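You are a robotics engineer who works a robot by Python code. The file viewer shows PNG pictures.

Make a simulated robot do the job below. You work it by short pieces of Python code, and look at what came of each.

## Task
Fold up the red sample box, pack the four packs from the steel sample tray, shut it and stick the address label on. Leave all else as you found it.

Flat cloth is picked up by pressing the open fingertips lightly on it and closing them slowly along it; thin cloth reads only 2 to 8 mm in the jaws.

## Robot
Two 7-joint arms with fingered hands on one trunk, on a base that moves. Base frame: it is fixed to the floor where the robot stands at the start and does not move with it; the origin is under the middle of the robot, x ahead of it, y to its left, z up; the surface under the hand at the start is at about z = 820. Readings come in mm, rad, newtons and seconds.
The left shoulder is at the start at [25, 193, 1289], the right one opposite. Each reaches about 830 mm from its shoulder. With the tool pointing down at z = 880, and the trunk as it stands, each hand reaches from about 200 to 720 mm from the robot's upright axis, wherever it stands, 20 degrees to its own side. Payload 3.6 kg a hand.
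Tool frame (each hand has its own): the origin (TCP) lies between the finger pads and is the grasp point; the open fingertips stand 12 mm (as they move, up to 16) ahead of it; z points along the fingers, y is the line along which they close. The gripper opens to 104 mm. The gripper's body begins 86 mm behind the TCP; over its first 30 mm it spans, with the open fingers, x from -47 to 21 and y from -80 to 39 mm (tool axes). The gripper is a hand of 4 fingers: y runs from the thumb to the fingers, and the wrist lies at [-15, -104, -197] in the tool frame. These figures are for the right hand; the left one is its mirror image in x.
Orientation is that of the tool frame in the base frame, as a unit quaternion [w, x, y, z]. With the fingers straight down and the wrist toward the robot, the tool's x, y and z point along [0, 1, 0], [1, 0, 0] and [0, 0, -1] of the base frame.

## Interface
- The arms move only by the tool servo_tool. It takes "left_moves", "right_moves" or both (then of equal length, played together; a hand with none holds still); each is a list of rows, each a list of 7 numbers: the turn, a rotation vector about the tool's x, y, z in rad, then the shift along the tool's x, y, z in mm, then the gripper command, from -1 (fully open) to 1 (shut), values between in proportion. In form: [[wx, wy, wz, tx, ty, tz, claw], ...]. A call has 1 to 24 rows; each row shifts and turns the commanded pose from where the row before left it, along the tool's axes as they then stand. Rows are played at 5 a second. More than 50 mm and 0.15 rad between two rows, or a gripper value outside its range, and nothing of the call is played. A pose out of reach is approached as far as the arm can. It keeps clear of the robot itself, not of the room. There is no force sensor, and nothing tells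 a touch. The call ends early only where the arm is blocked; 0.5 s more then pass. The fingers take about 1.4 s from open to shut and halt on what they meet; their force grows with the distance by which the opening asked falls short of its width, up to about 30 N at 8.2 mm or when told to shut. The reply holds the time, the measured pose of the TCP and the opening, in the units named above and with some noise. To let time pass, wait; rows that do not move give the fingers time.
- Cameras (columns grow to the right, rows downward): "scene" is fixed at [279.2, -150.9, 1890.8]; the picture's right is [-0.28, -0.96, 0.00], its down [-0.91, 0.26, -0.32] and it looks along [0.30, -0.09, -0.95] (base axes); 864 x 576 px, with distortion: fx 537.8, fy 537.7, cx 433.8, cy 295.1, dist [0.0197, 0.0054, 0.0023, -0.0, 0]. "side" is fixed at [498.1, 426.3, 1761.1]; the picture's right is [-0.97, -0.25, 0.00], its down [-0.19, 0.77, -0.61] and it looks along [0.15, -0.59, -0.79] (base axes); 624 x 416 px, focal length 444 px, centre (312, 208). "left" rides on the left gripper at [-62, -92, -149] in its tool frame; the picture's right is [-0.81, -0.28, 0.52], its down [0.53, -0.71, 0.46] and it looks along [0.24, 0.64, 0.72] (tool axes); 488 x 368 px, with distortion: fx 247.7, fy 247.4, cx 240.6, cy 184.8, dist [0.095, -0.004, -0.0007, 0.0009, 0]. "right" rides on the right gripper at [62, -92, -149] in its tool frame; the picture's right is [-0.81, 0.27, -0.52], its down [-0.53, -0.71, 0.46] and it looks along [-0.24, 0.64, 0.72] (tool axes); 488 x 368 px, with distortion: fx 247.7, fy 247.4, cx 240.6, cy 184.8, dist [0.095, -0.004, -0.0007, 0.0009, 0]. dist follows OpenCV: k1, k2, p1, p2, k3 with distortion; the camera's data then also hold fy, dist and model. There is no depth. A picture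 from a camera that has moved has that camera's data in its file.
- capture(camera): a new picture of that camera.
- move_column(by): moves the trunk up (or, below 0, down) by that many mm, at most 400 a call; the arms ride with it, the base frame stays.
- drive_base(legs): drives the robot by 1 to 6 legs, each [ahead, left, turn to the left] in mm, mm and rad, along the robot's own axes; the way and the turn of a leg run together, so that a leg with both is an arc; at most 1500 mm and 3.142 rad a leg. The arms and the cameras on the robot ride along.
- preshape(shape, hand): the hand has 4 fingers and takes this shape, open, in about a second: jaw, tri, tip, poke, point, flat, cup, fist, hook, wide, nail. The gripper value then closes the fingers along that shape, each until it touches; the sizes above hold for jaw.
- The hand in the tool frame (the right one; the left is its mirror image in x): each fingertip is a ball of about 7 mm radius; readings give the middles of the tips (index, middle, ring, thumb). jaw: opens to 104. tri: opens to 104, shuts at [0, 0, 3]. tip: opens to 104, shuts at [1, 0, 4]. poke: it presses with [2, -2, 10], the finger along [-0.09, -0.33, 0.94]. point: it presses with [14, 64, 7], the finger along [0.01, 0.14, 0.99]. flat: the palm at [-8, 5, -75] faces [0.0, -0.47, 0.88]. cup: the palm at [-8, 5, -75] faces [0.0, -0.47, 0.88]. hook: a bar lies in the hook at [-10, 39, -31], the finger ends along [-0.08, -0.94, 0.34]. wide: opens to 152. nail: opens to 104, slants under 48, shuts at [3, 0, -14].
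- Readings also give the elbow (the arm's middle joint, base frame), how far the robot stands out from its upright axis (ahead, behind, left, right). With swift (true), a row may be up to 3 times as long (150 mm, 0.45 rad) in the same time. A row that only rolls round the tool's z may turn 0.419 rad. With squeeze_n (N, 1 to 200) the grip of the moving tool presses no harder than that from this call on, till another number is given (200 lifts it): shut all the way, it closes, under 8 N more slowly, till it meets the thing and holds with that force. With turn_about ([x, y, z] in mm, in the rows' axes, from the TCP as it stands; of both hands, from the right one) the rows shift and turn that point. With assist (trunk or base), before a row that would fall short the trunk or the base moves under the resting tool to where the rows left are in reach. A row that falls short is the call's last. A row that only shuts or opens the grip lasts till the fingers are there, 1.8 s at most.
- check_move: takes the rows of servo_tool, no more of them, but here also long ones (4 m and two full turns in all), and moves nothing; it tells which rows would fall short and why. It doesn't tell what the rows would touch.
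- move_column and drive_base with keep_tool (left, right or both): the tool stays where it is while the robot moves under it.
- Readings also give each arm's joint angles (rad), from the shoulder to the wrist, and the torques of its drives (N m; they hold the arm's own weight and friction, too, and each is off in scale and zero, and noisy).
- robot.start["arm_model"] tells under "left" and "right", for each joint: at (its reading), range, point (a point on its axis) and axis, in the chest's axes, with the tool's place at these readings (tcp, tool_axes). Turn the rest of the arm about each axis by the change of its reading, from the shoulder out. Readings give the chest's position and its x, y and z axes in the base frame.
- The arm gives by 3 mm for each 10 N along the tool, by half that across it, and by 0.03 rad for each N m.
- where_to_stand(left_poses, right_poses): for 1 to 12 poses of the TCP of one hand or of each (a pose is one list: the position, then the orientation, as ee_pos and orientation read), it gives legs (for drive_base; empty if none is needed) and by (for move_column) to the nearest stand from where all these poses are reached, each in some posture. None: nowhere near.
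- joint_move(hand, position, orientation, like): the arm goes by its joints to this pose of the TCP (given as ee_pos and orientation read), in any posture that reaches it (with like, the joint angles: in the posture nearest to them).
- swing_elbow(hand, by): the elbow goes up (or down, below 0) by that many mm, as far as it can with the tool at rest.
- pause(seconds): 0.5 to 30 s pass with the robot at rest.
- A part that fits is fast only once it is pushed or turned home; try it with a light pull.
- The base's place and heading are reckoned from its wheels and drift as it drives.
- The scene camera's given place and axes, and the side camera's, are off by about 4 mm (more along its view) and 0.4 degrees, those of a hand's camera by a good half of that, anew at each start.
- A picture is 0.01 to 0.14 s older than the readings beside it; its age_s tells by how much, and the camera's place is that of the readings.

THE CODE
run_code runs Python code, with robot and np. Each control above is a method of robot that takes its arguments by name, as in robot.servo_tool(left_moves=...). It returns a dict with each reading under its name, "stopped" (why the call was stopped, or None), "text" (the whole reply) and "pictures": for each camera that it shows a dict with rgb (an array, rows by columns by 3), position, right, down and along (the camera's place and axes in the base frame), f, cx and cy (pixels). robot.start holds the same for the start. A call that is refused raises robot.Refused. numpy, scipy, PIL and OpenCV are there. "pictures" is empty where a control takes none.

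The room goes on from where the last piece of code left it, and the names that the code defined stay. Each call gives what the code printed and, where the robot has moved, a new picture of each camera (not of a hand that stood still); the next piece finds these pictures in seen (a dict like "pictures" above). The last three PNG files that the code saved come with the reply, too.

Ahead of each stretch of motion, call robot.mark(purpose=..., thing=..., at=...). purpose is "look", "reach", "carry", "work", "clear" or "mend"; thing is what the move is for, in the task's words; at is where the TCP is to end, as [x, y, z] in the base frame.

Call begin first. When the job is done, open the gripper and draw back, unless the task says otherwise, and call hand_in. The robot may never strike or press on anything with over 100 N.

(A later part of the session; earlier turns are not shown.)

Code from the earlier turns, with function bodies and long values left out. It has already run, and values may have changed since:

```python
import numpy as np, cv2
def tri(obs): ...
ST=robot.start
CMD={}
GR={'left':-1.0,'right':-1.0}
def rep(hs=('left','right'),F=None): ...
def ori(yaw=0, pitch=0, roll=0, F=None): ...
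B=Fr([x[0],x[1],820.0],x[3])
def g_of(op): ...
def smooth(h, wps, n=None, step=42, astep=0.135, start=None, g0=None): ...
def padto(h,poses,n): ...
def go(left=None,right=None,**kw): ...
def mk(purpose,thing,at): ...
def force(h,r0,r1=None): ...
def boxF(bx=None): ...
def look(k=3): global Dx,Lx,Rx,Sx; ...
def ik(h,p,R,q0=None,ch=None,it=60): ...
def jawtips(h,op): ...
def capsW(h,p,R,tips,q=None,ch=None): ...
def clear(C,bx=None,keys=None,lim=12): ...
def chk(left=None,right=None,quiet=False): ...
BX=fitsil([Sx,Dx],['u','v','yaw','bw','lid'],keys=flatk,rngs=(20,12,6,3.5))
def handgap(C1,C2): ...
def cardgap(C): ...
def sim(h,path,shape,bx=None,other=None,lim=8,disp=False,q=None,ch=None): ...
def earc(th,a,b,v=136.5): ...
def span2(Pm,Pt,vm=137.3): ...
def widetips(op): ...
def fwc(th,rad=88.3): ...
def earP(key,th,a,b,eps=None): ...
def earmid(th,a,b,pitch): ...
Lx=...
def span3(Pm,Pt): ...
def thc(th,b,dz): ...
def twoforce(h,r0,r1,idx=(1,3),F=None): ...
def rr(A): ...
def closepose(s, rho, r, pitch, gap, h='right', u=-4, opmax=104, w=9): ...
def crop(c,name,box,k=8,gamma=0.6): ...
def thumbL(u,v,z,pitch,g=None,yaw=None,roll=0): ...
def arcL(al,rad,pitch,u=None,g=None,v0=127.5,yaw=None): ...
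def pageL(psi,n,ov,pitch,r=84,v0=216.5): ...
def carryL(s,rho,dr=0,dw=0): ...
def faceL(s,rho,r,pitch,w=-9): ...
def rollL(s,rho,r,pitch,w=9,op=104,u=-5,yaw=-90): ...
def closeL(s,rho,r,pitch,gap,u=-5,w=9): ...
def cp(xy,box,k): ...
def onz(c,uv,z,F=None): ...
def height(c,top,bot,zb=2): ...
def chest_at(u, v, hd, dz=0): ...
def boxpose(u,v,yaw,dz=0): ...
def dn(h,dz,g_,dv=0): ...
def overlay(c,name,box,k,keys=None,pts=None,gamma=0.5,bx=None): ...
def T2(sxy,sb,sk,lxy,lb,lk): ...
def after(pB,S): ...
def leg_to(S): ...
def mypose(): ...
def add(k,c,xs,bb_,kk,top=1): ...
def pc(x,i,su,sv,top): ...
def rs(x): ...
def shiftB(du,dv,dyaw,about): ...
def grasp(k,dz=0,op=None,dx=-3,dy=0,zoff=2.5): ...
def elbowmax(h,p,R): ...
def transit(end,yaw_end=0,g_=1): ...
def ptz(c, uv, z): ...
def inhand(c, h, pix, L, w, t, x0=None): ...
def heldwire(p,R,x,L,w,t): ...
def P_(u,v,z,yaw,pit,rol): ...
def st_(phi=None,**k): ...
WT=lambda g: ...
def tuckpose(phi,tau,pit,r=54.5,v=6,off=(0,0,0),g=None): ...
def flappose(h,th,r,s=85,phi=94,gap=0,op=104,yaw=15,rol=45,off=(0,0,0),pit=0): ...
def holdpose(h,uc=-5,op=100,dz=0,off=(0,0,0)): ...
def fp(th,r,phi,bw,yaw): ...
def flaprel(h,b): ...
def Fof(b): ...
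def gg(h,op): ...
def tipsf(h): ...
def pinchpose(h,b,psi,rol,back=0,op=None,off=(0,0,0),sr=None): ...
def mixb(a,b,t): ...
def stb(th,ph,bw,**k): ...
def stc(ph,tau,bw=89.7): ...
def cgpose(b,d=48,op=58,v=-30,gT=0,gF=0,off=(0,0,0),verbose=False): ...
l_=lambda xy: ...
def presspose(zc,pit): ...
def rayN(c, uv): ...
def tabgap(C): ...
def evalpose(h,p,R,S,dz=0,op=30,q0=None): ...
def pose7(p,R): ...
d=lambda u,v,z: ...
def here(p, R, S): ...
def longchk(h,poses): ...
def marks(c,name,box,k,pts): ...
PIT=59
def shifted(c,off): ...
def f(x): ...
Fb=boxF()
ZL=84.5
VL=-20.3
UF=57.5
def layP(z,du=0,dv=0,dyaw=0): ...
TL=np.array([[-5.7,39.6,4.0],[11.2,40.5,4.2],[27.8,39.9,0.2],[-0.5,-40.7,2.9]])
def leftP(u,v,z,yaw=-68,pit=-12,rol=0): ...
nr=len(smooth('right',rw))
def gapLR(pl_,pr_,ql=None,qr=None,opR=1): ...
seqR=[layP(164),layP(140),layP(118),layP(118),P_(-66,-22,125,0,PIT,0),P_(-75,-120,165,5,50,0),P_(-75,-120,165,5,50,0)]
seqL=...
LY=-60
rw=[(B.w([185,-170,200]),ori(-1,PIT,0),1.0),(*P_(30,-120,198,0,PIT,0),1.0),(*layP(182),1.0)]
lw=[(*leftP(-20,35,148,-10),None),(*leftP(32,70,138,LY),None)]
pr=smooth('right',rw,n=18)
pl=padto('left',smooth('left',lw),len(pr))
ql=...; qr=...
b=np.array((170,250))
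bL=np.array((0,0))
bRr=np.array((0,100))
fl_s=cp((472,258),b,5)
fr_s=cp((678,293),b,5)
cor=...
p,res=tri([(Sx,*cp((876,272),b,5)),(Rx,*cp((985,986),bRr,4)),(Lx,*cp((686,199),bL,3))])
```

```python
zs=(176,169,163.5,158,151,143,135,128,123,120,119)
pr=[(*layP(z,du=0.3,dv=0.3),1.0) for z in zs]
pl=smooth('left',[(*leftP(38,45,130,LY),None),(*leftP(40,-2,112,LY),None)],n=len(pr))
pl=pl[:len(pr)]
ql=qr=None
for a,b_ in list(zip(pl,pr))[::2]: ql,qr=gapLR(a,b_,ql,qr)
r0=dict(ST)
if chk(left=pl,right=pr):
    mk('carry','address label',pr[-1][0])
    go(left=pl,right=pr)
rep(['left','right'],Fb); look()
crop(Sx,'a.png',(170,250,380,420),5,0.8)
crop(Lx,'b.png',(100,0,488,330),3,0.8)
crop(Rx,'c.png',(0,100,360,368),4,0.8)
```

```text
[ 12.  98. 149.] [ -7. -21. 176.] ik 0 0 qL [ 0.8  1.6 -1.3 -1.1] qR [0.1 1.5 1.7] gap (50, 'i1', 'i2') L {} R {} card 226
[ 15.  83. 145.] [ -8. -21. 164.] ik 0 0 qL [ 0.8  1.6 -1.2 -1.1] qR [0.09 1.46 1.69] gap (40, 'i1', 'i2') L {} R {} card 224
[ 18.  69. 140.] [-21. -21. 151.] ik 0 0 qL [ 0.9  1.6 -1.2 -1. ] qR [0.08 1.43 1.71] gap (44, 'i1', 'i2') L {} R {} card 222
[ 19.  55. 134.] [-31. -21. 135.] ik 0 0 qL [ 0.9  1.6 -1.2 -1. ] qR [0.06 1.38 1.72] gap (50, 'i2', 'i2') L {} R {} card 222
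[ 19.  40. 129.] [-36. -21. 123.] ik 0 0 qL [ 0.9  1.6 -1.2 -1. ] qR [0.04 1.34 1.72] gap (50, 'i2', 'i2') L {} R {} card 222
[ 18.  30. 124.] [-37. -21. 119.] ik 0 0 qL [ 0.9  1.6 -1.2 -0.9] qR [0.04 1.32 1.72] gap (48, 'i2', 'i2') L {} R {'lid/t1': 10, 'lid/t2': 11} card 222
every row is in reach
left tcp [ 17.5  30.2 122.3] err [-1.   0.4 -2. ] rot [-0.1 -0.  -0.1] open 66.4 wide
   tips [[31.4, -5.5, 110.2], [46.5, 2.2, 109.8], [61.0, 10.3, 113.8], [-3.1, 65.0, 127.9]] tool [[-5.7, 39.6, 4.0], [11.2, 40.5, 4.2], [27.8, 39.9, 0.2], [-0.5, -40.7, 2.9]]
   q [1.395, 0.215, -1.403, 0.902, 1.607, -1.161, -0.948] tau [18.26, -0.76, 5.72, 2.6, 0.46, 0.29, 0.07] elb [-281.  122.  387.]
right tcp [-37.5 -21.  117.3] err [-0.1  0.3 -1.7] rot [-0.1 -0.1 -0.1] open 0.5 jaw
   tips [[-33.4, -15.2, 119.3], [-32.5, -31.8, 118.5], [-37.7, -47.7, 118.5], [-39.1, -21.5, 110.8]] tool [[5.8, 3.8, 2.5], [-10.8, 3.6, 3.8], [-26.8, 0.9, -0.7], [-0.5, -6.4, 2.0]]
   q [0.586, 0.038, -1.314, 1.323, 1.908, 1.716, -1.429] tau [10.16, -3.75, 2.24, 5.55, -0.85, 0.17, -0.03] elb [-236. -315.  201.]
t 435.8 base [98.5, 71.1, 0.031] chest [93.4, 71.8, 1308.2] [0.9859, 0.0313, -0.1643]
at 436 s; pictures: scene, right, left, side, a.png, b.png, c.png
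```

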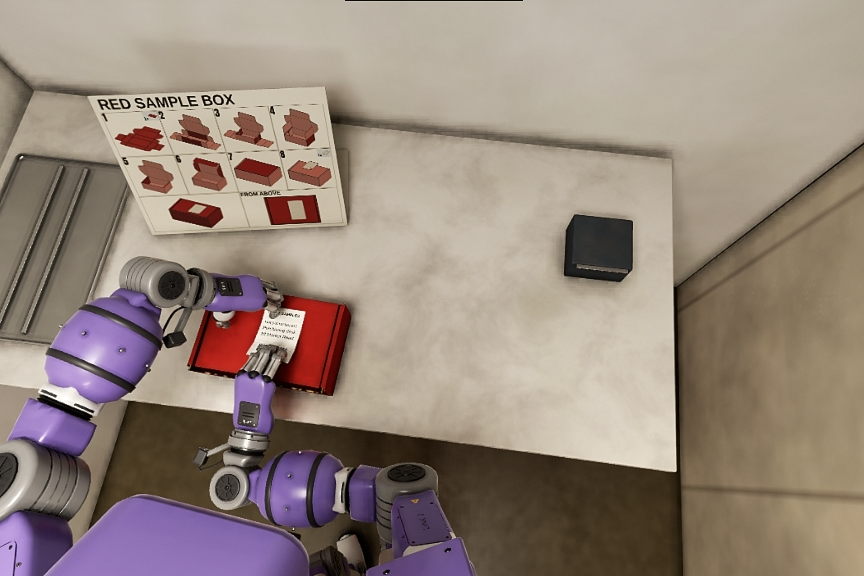

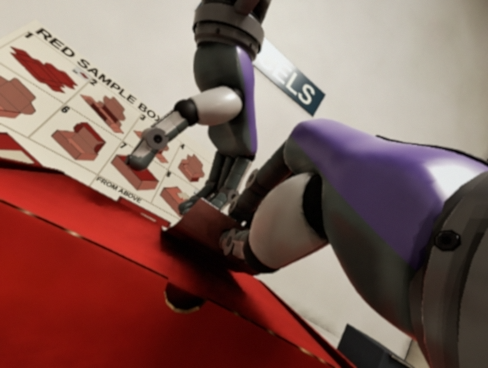

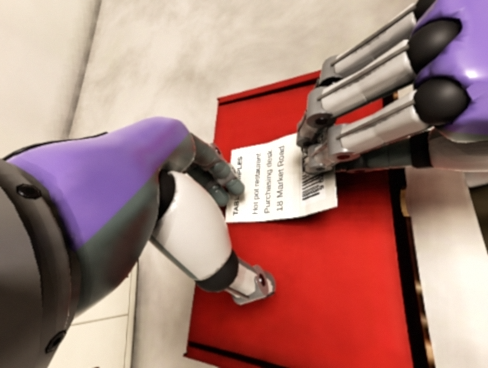

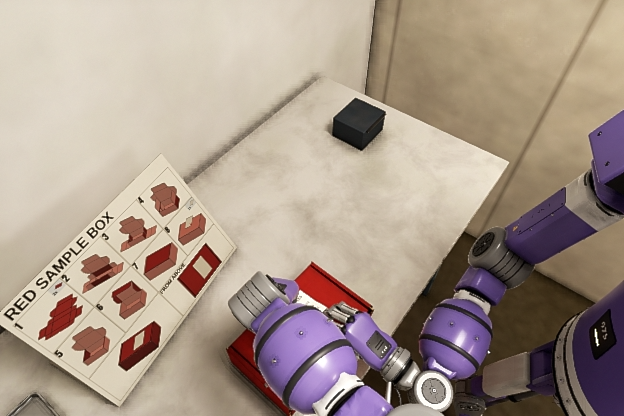

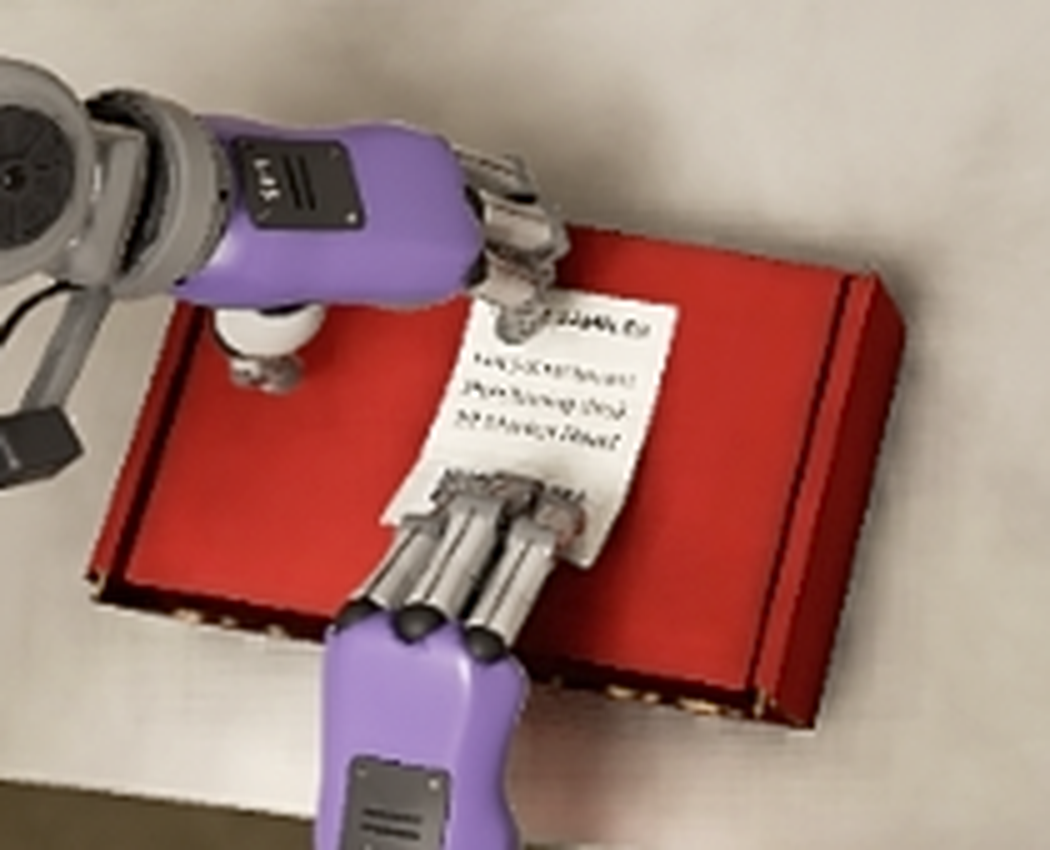

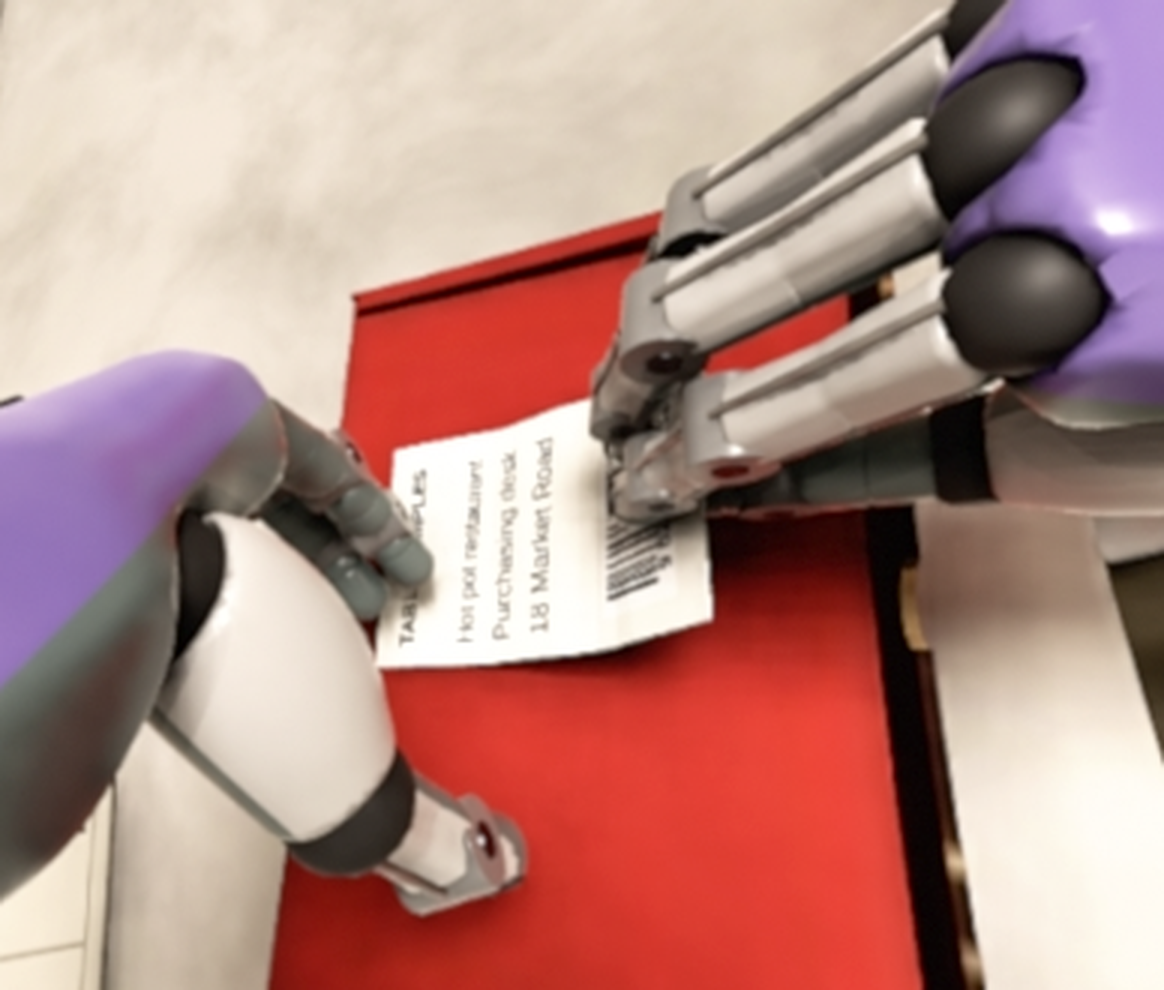

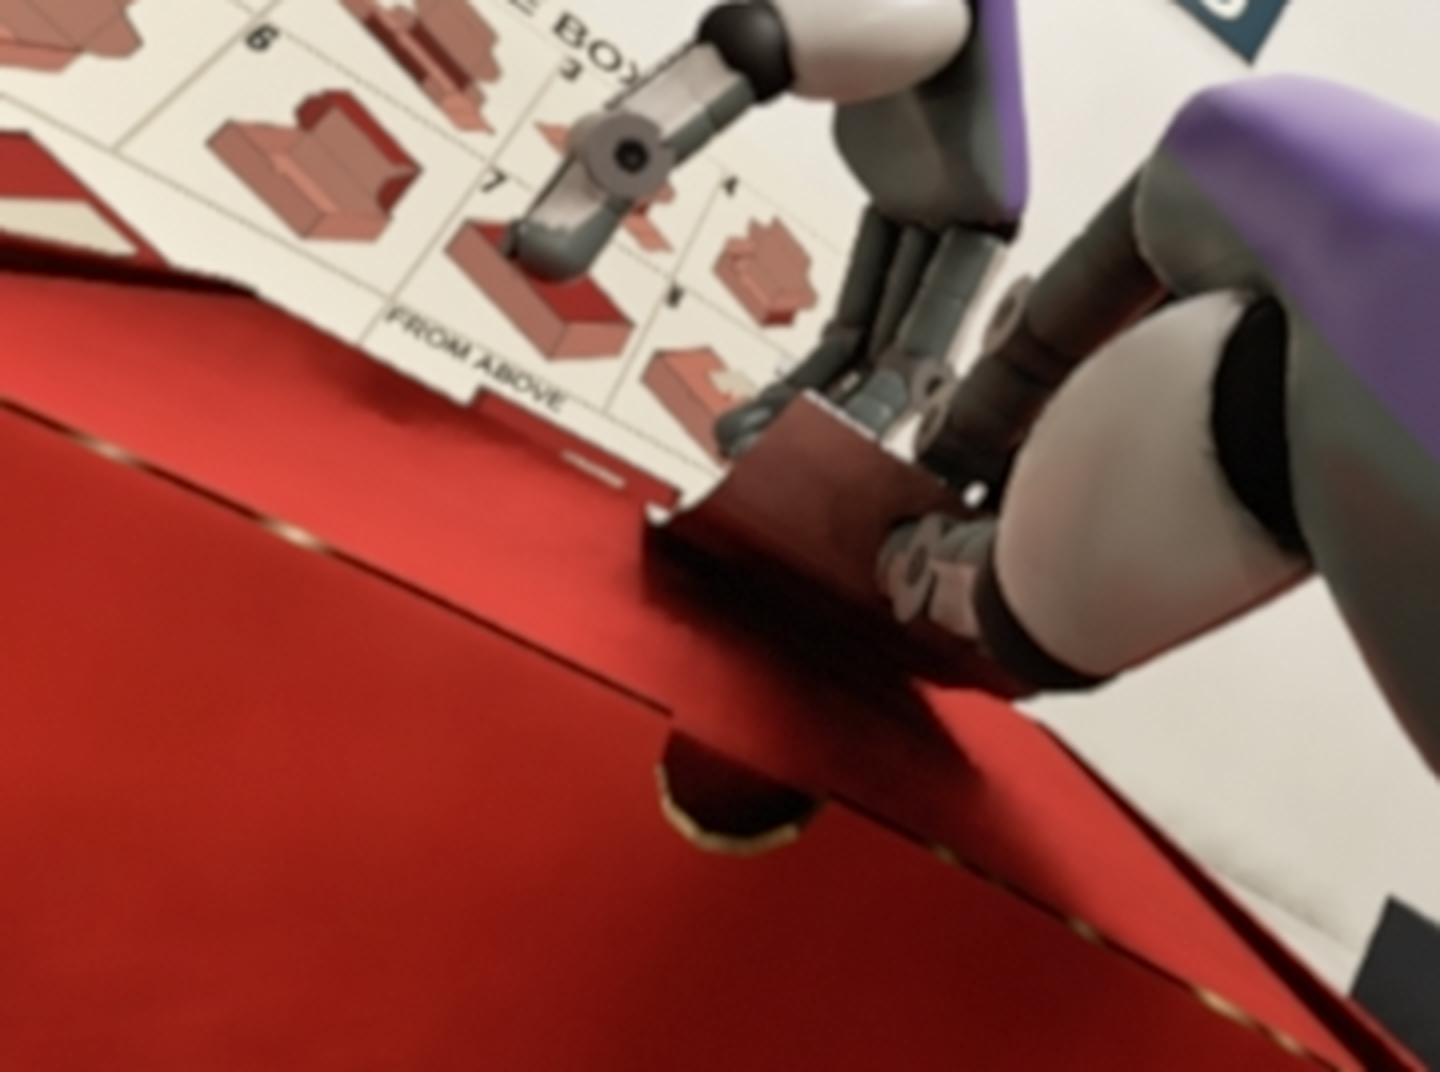

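```python
bL=np.array((100,0))
print('scene fr',Fb.l(B.w(onz(Sx,cp((679,307),b,5),84.5))).round(1),' left edge',Fb.l(B.w(onz(Sx,cp((470,305),b,5),84.5))).round(1))
for k,v in dict(fr=(394,449),fl=(376,668),sideR_back=(353,296),left_mid=(480,668),lid_front_a=(848,296),lid_front_b=(920,985),lid_back_a=(345,410),lid_back_b=(270,985)).items(): print(k,Fb.l(B.w(onz(Lx,cp(v,bL,3),84.5))).round(1))
p,res=tri([(Sx,*cp((679,307),b,5)),(Lx,*cp((394,449),bL,3))]); print('fr',Fb.l(p).round(1),res)
p,res=tri([(Rx,*cp((645,503),bRr,4)),(Lx,*cp((376,668),bL,3))]); print('fl',Fb.l(p).round(1),res)
p,res=tri([(Sx,*cp((380,521),b,5)),(Rx,*cp((807,392),bRr,4)),(Lx,*cp((714,622),bL,3))]); print('nl',Fb.l(p).round(1),res)
print('notch',Fb.l(B.w(onz(Rx,cp((672,730),bRr,4),84.5))).round(1),Fb.l(B.w(onz(Rx,cp((826,797),bRr,4),84.5))).round(1))
```

```text
scene fr [ 57.6 -60.1  84.5]  left edge [44.5 18.8 84.5]
fr [ 58.1 -58.7  84.5]
fl [56.8 19.4 84.5]
sideR_back [  83.7 -128.1   84.5]
left_mid [20.3 19.2 84.5]
lid_front_a [-80.4 -83.1  84.5]
lid_front_b [-79.6  82.3  84.5]
lid_back_a [ 81.2 -78.   84.5]
lid_back_b [ 82.2 112.2  84.5]
fr [ 58.4 -59.5  83.3] [array([-0.1, -0.2]), array([ 0.4, -0.1])]
fl [54.9 19.7 87.5] [array([-0.1, -0. ]), array([ 0. , -0.1])]
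nl [-49.1  14.3 125.3] [array([-1.2,  0.2]), array([-0.2,  1.6]), array([-1.5, -2.2])]
notch [-99.   14.7  84.5] [-95.4  -6.1  84.5]
at 436 s; pictures: none, as the robot has not moved
```

```python
gl=GR['left']
pl=[(*leftP(40,v,z,LY),gl) for v,z in ((-10,105),(-17,97),(-19,93),(-19,90.5),(-19,90.5))]
r0=dict(ST)
mk('work','press the address label onto the lid',pl[-1][0])
go(left=pl)
rep(['left'],Fb); print(force('left',r0)); look()
crop(Lx,'b.png',(100,0,488,330),3,0.8)
crop(Rx,'c.png',(100,150,300,310),7,0.6)
```

```text
left tcp [ 18.3  13.  105.8] err [-0.2  0.2  3. ] rot [-0.4 -0.2 -0.2] open 65.5 wide
   tips [[32.2, -22.8, 93.9], [46.8, -13.6, 94.1], [61.8, -7.1, 97.6], [-2.3, 47.8, 111.1]] tool [[-5.7, 39.6, 4.0], [11.6, 38.8, 4.0], [27.8, 39.9, 0.2], [-0.5, -40.7, 2.9]]
   q [1.361, 0.185, -1.408, 0.892, 1.585, -1.124, -0.934] tau [15.74, -0.95, 4.19, 1.79, 0.14, 0.27, 0.02] elb [-280.  111.  375.]
t 436.9 base [98.5, 71.1, 0.031] chest [92.9, 71.9, 1308.3] [0.986, 0.0313, -0.1635]
[-0.6  0.2  5.6]
at 437 s; pictures: scene, left, side, b.png, c.png
```

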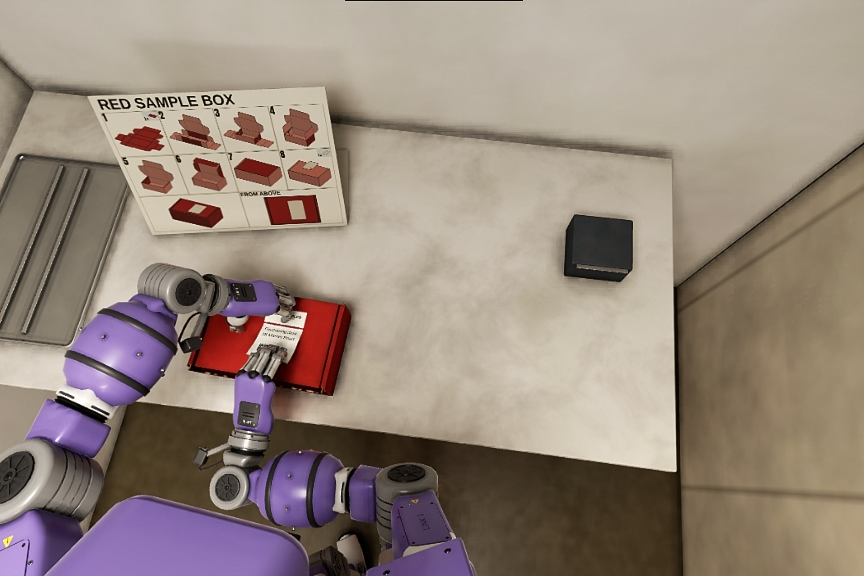

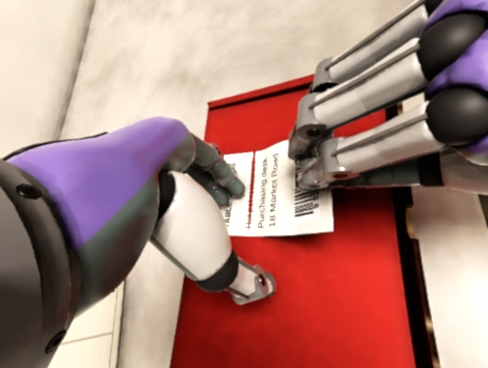

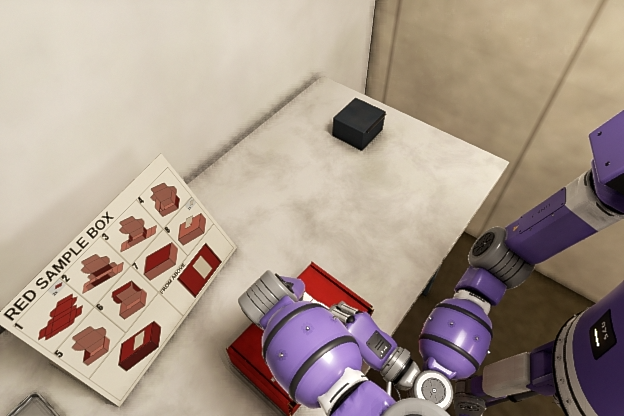

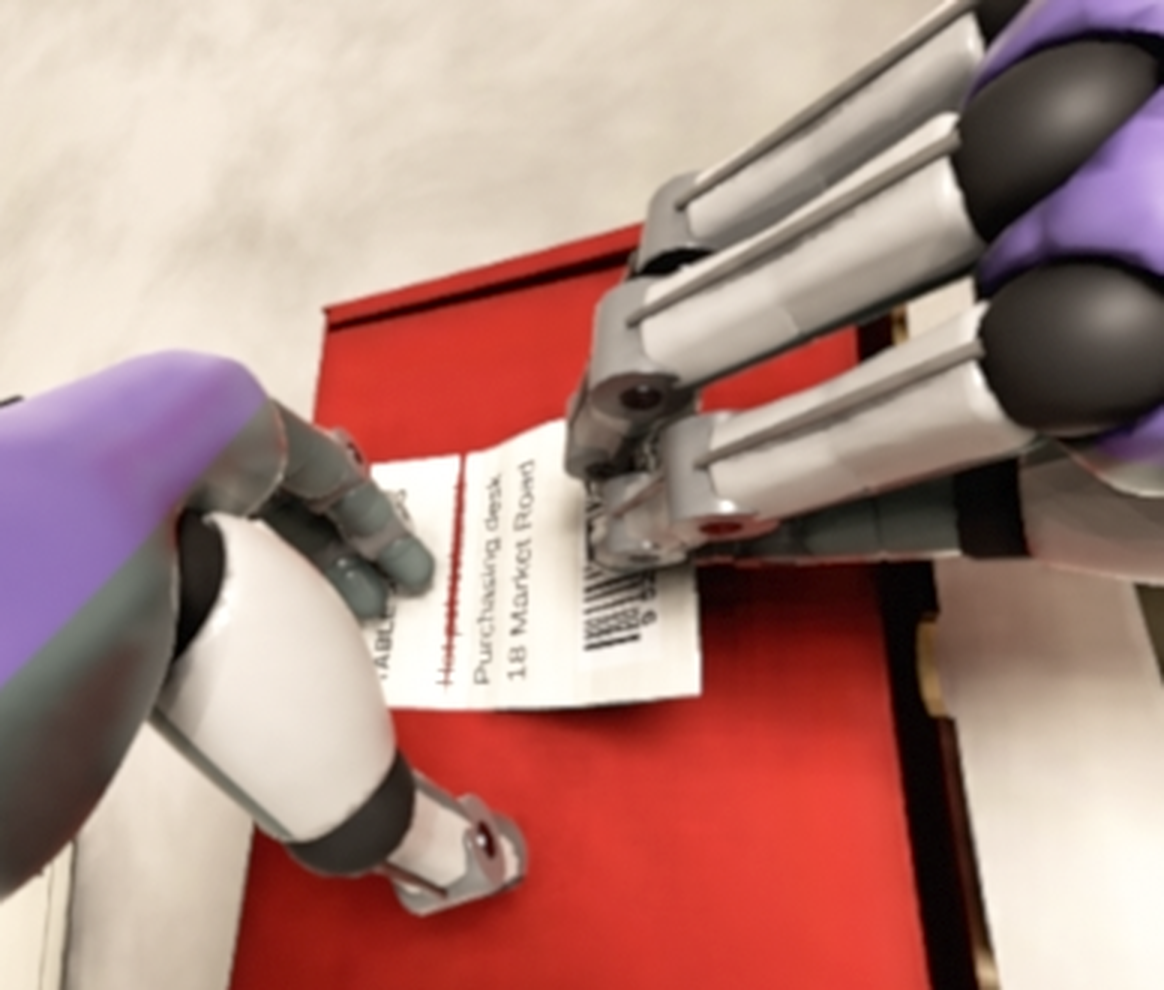

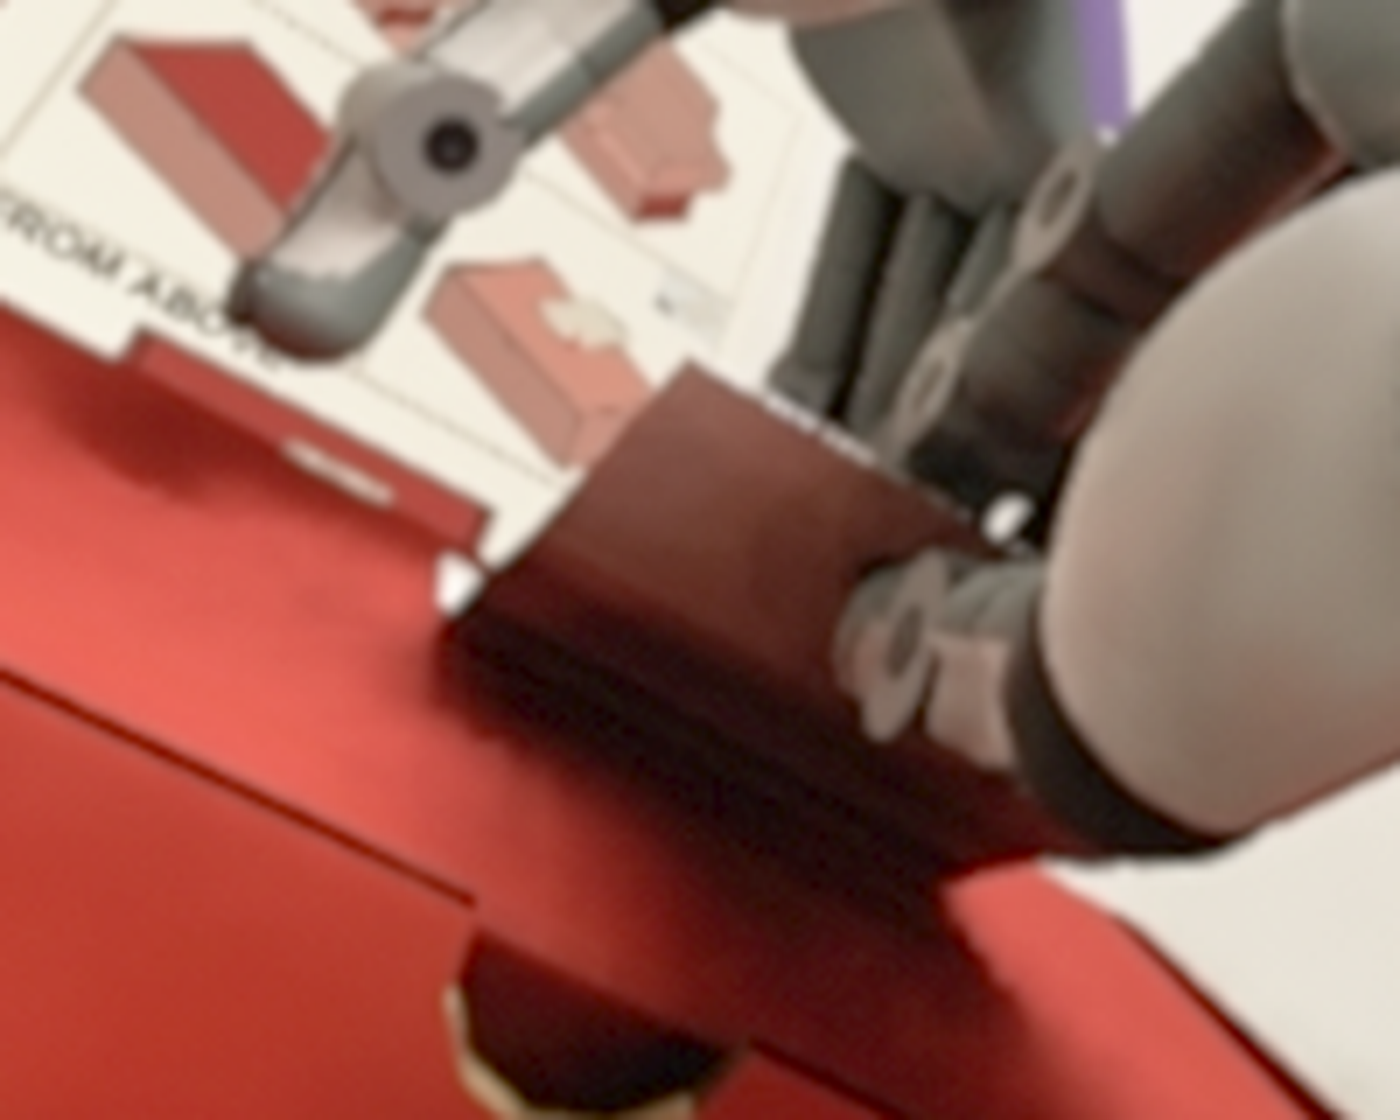

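```python
crop(Lx,'a.png',(210,130,345,250),10,1.0)
crop(Sx,'b.png',(235,290,320,365),12,1.0)
rep(['right'],Fb)
pR,RR=CMD['right']
rw=[(pR+Fb.R@[0,0,2],RR,g_of(14)),(pR+Fb.R@[0,0,2],RR,g_of(14)),(pR+Fb.R@[-8,0,5],RR,g_of(14)),(pR+Fb.R@[-20,0,8],RR,g_of(16)),(pR+Fb.R@[-30,-4,11],RR,g_of(18))]
_=sim('right',rw,'jaw',lim=12); chk(right=rw)
```

```text
right tcp [-37.4 -21.  117.4] err [ 0.   0.3 -1.6] rot [-0.1 -0.1 -0.1] open 1.0 jaw
   tips [[-33.3, -15.2, 119.4], [-32.3, -31.8, 118.6], [-37.6, -47.8, 118.6], [-39.0, -21.5, 110.9]] tool [[5.8, 3.8, 2.5], [-10.8, 3.6, 3.8], [-26.8, 0.9, -0.7], [-0.5, -6.4, 2.0]]
   q [0.586, 0.038, -1.314, 1.323, 1.909, 1.716, -1.428] tau [10.29, -4.67, 2.18, 5.13, -0.87, 0.21, 0.04] elb [-236. -315.  201.]
t 436.9 base [98.5, 71.1, 0.031] chest [92.9, 71.9, 1308.3] [0.986, 0.0313, -0.1635]
0 [[-27.0, -32.0, 131.0], [-43.0, -21.0, 107.0]] ik 0 q4 1.33 {'lid/t1': 6, 'lid/t2': 7, 'tuck/t1': 10, 'tuck/t2': 11}  
1 [[-27.0, -32.0, 131.0], [-43.0, -21.0, 107.0]] ik 0 q4 1.33 {'lid/t1': 6, 'lid/t2': 7, 'tuck/t1': 10, 'tuck/t2': 11}  
2 [[-35.0, -32.0, 134.0], [-51.0, -21.0, 110.0]] ik 0 q4 1.35 {'lid/t1': 8, 'lid/t2': 9, 'tuck/t1': 9, 'tuck/t2': 10}  
3 [[-46.0, -32.0, 138.0], [-63.0, -21.0, 112.0]] ik 0 q4 1.37 {}  
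4 [[-56.0, -36.0, 142.0], [-74.0, -25.0, 114.0]] ik 0 q4 1.41 {}  
every row is in reach
at 437 s; pictures: scene, side, a.png, b.png
```

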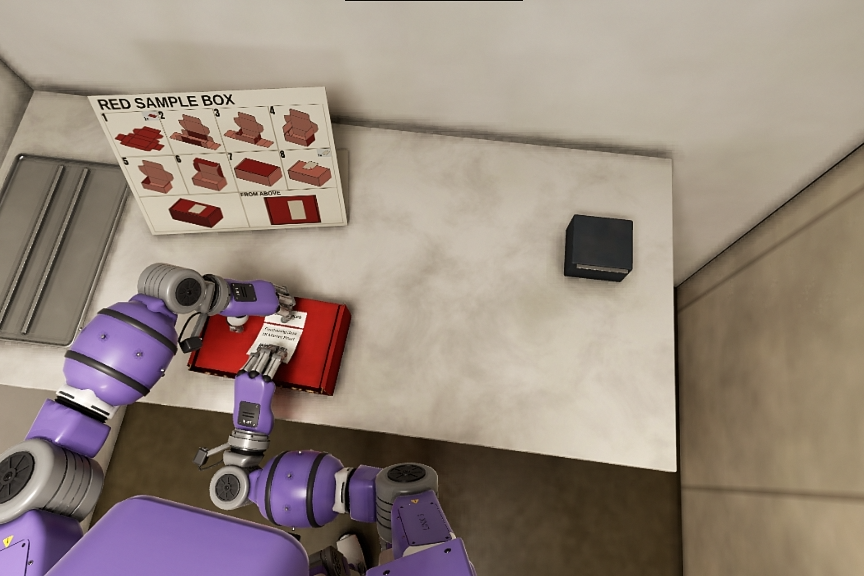

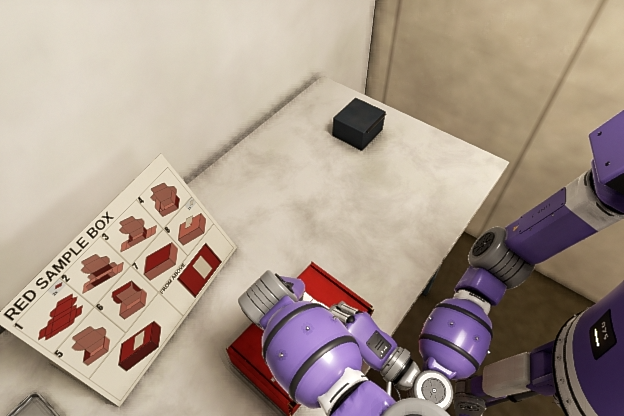

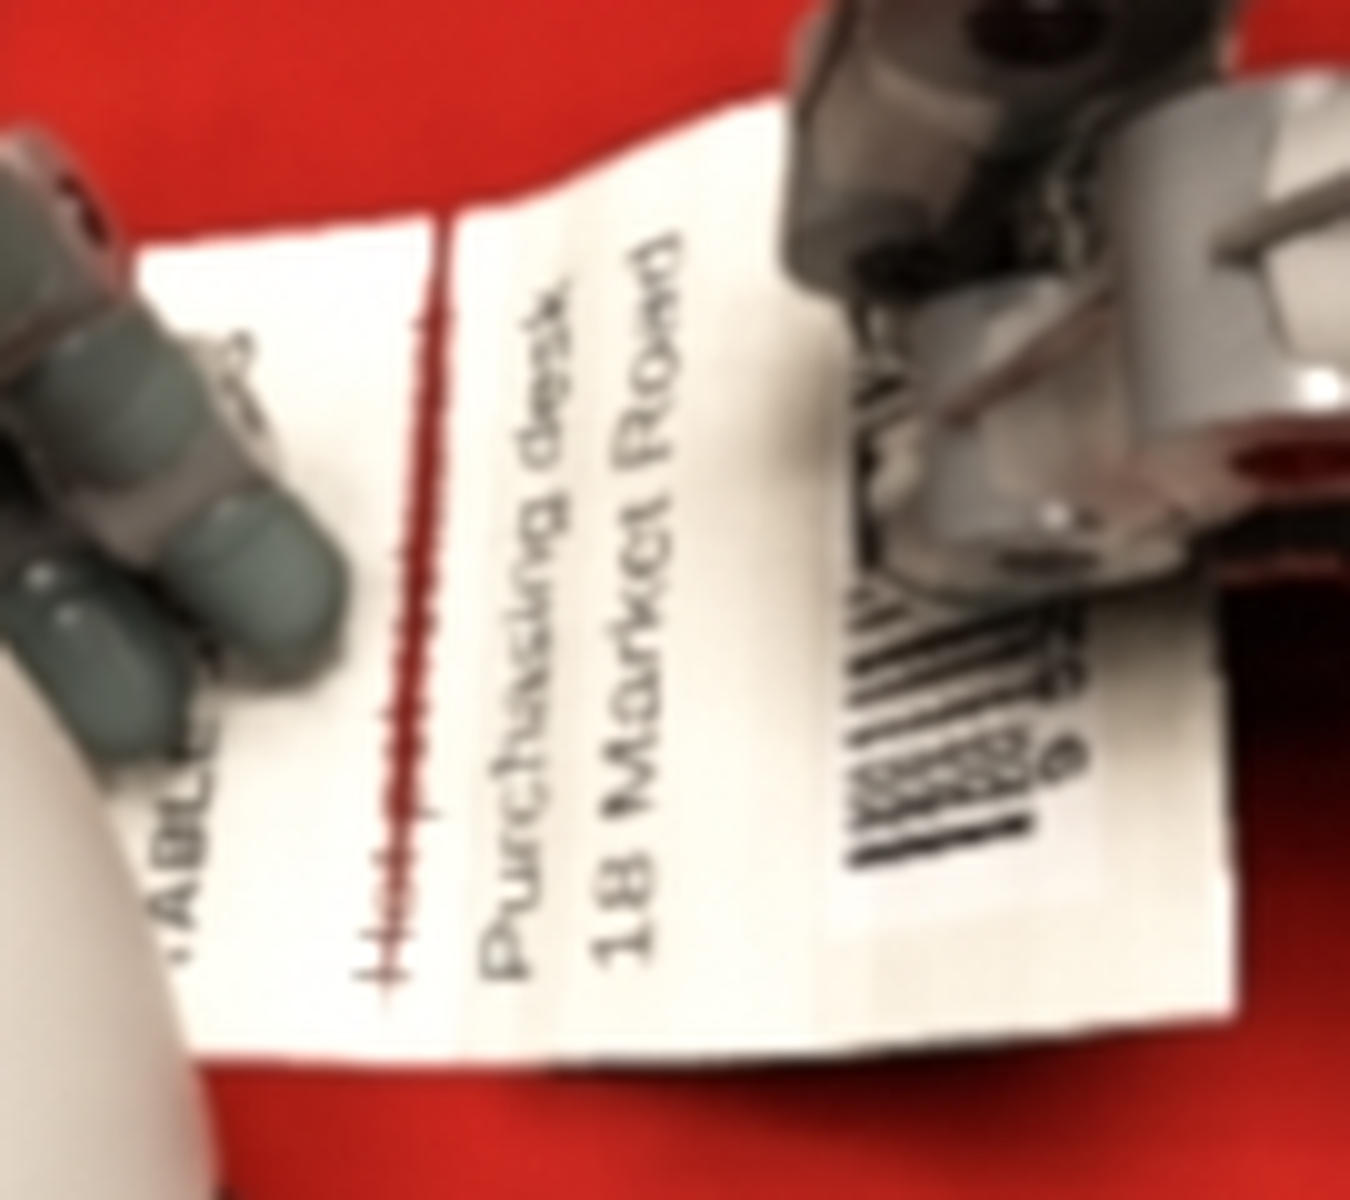

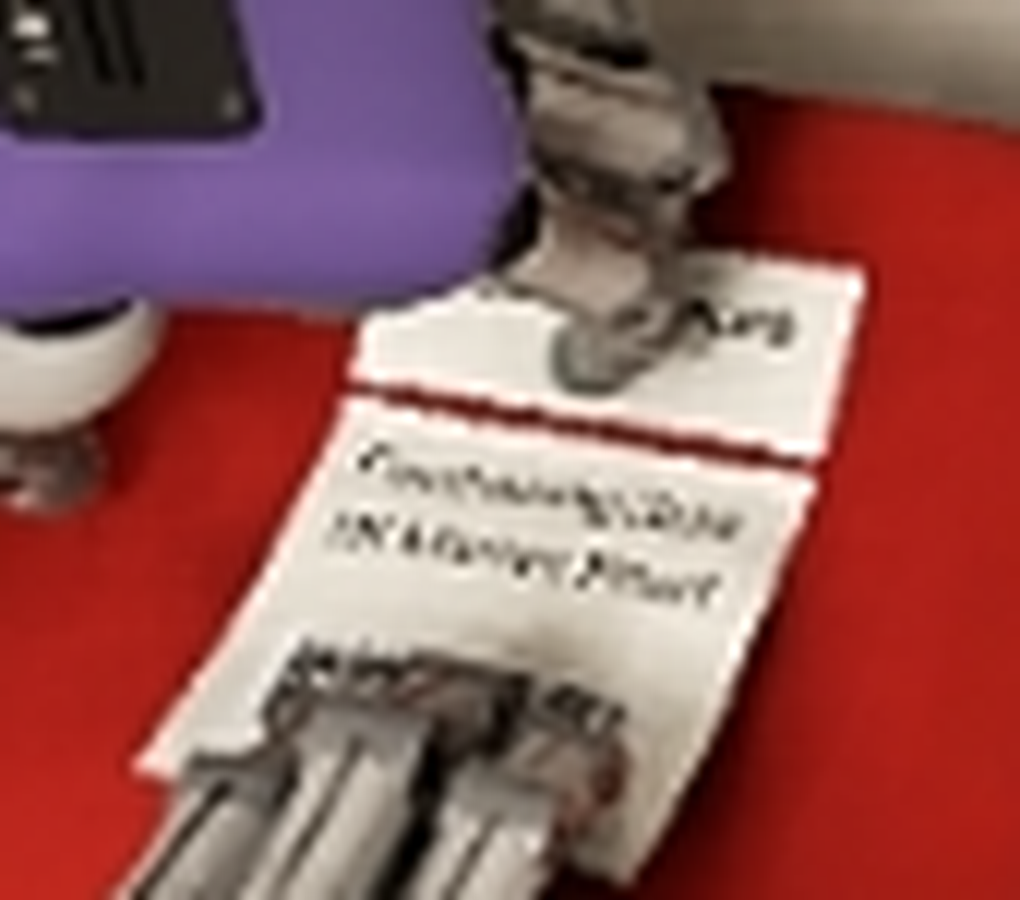

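```python
mk('clear','address label',rw[-1][0])
go(right=rw)
rep(['right','left'],Fb); look()
crop(Lx,'a.png',(170,60,440,290),5,1.0)
crop(Sx,'b.png',(225,290,330,400),9,1.0)
crop(Rx,'c.png',(60,130,320,330),5,0.7)
```

```text
right tcp [-66.7 -26.3 129. ] err [ 0.7 -1.  -1. ] rot [ 0. -0.  0.] open 21.5 jaw
   tips [[-55.2, -20.3, 139.9], [-55.1, -36.7, 140.7], [-58.4, -53.1, 142.7], [-75.2, -27.0, 108.7]] tool [[6.0, 15.3, 4.3], [-10.4, 16.0, 3.9], [-26.8, 16.0, 0.1], [-0.7, -21.8, 3.2]]
   q [0.545, 0.038, -1.335, 1.408, 1.862, 1.768, -1.491] tau [8.9, -4.79, 2.24, 5.71, -0.89, 0.16, -0.01] elb [-248. -318.  196.]
left tcp [ 19.6  12.3 104.2] err [ 1.1 -0.5  1.4] rot [-0.7 -0.2  0. ] open 67.4 wide
   tips [[34.2, -24.8, 92.4], [49.9, -17.1, 93.1], [63.2, -7.7, 96.1], [-1.1, 47.1, 109.3]] tool [[-5.9, 40.9, 3.9], [11.6, 42.0, 2.9], [27.8, 39.9, 0.2], [-0.5, -40.7, 2.9]]
   q [1.361, 0.187, -1.407, 0.895, 1.587, -1.122, -0.935] tau [15.1, 0.36, 3.48, 2.28, -0.19, 0.06, 0.06] elb [-282.  113.  373.]
t 438.4 base [98.5, 71.1, 0.031] chest [92.8, 71.9, 1308.2] [0.986, 0.0313, -0.1638]
at 438 s; pictures: scene, right, side, a.png, b.png, c.png
```

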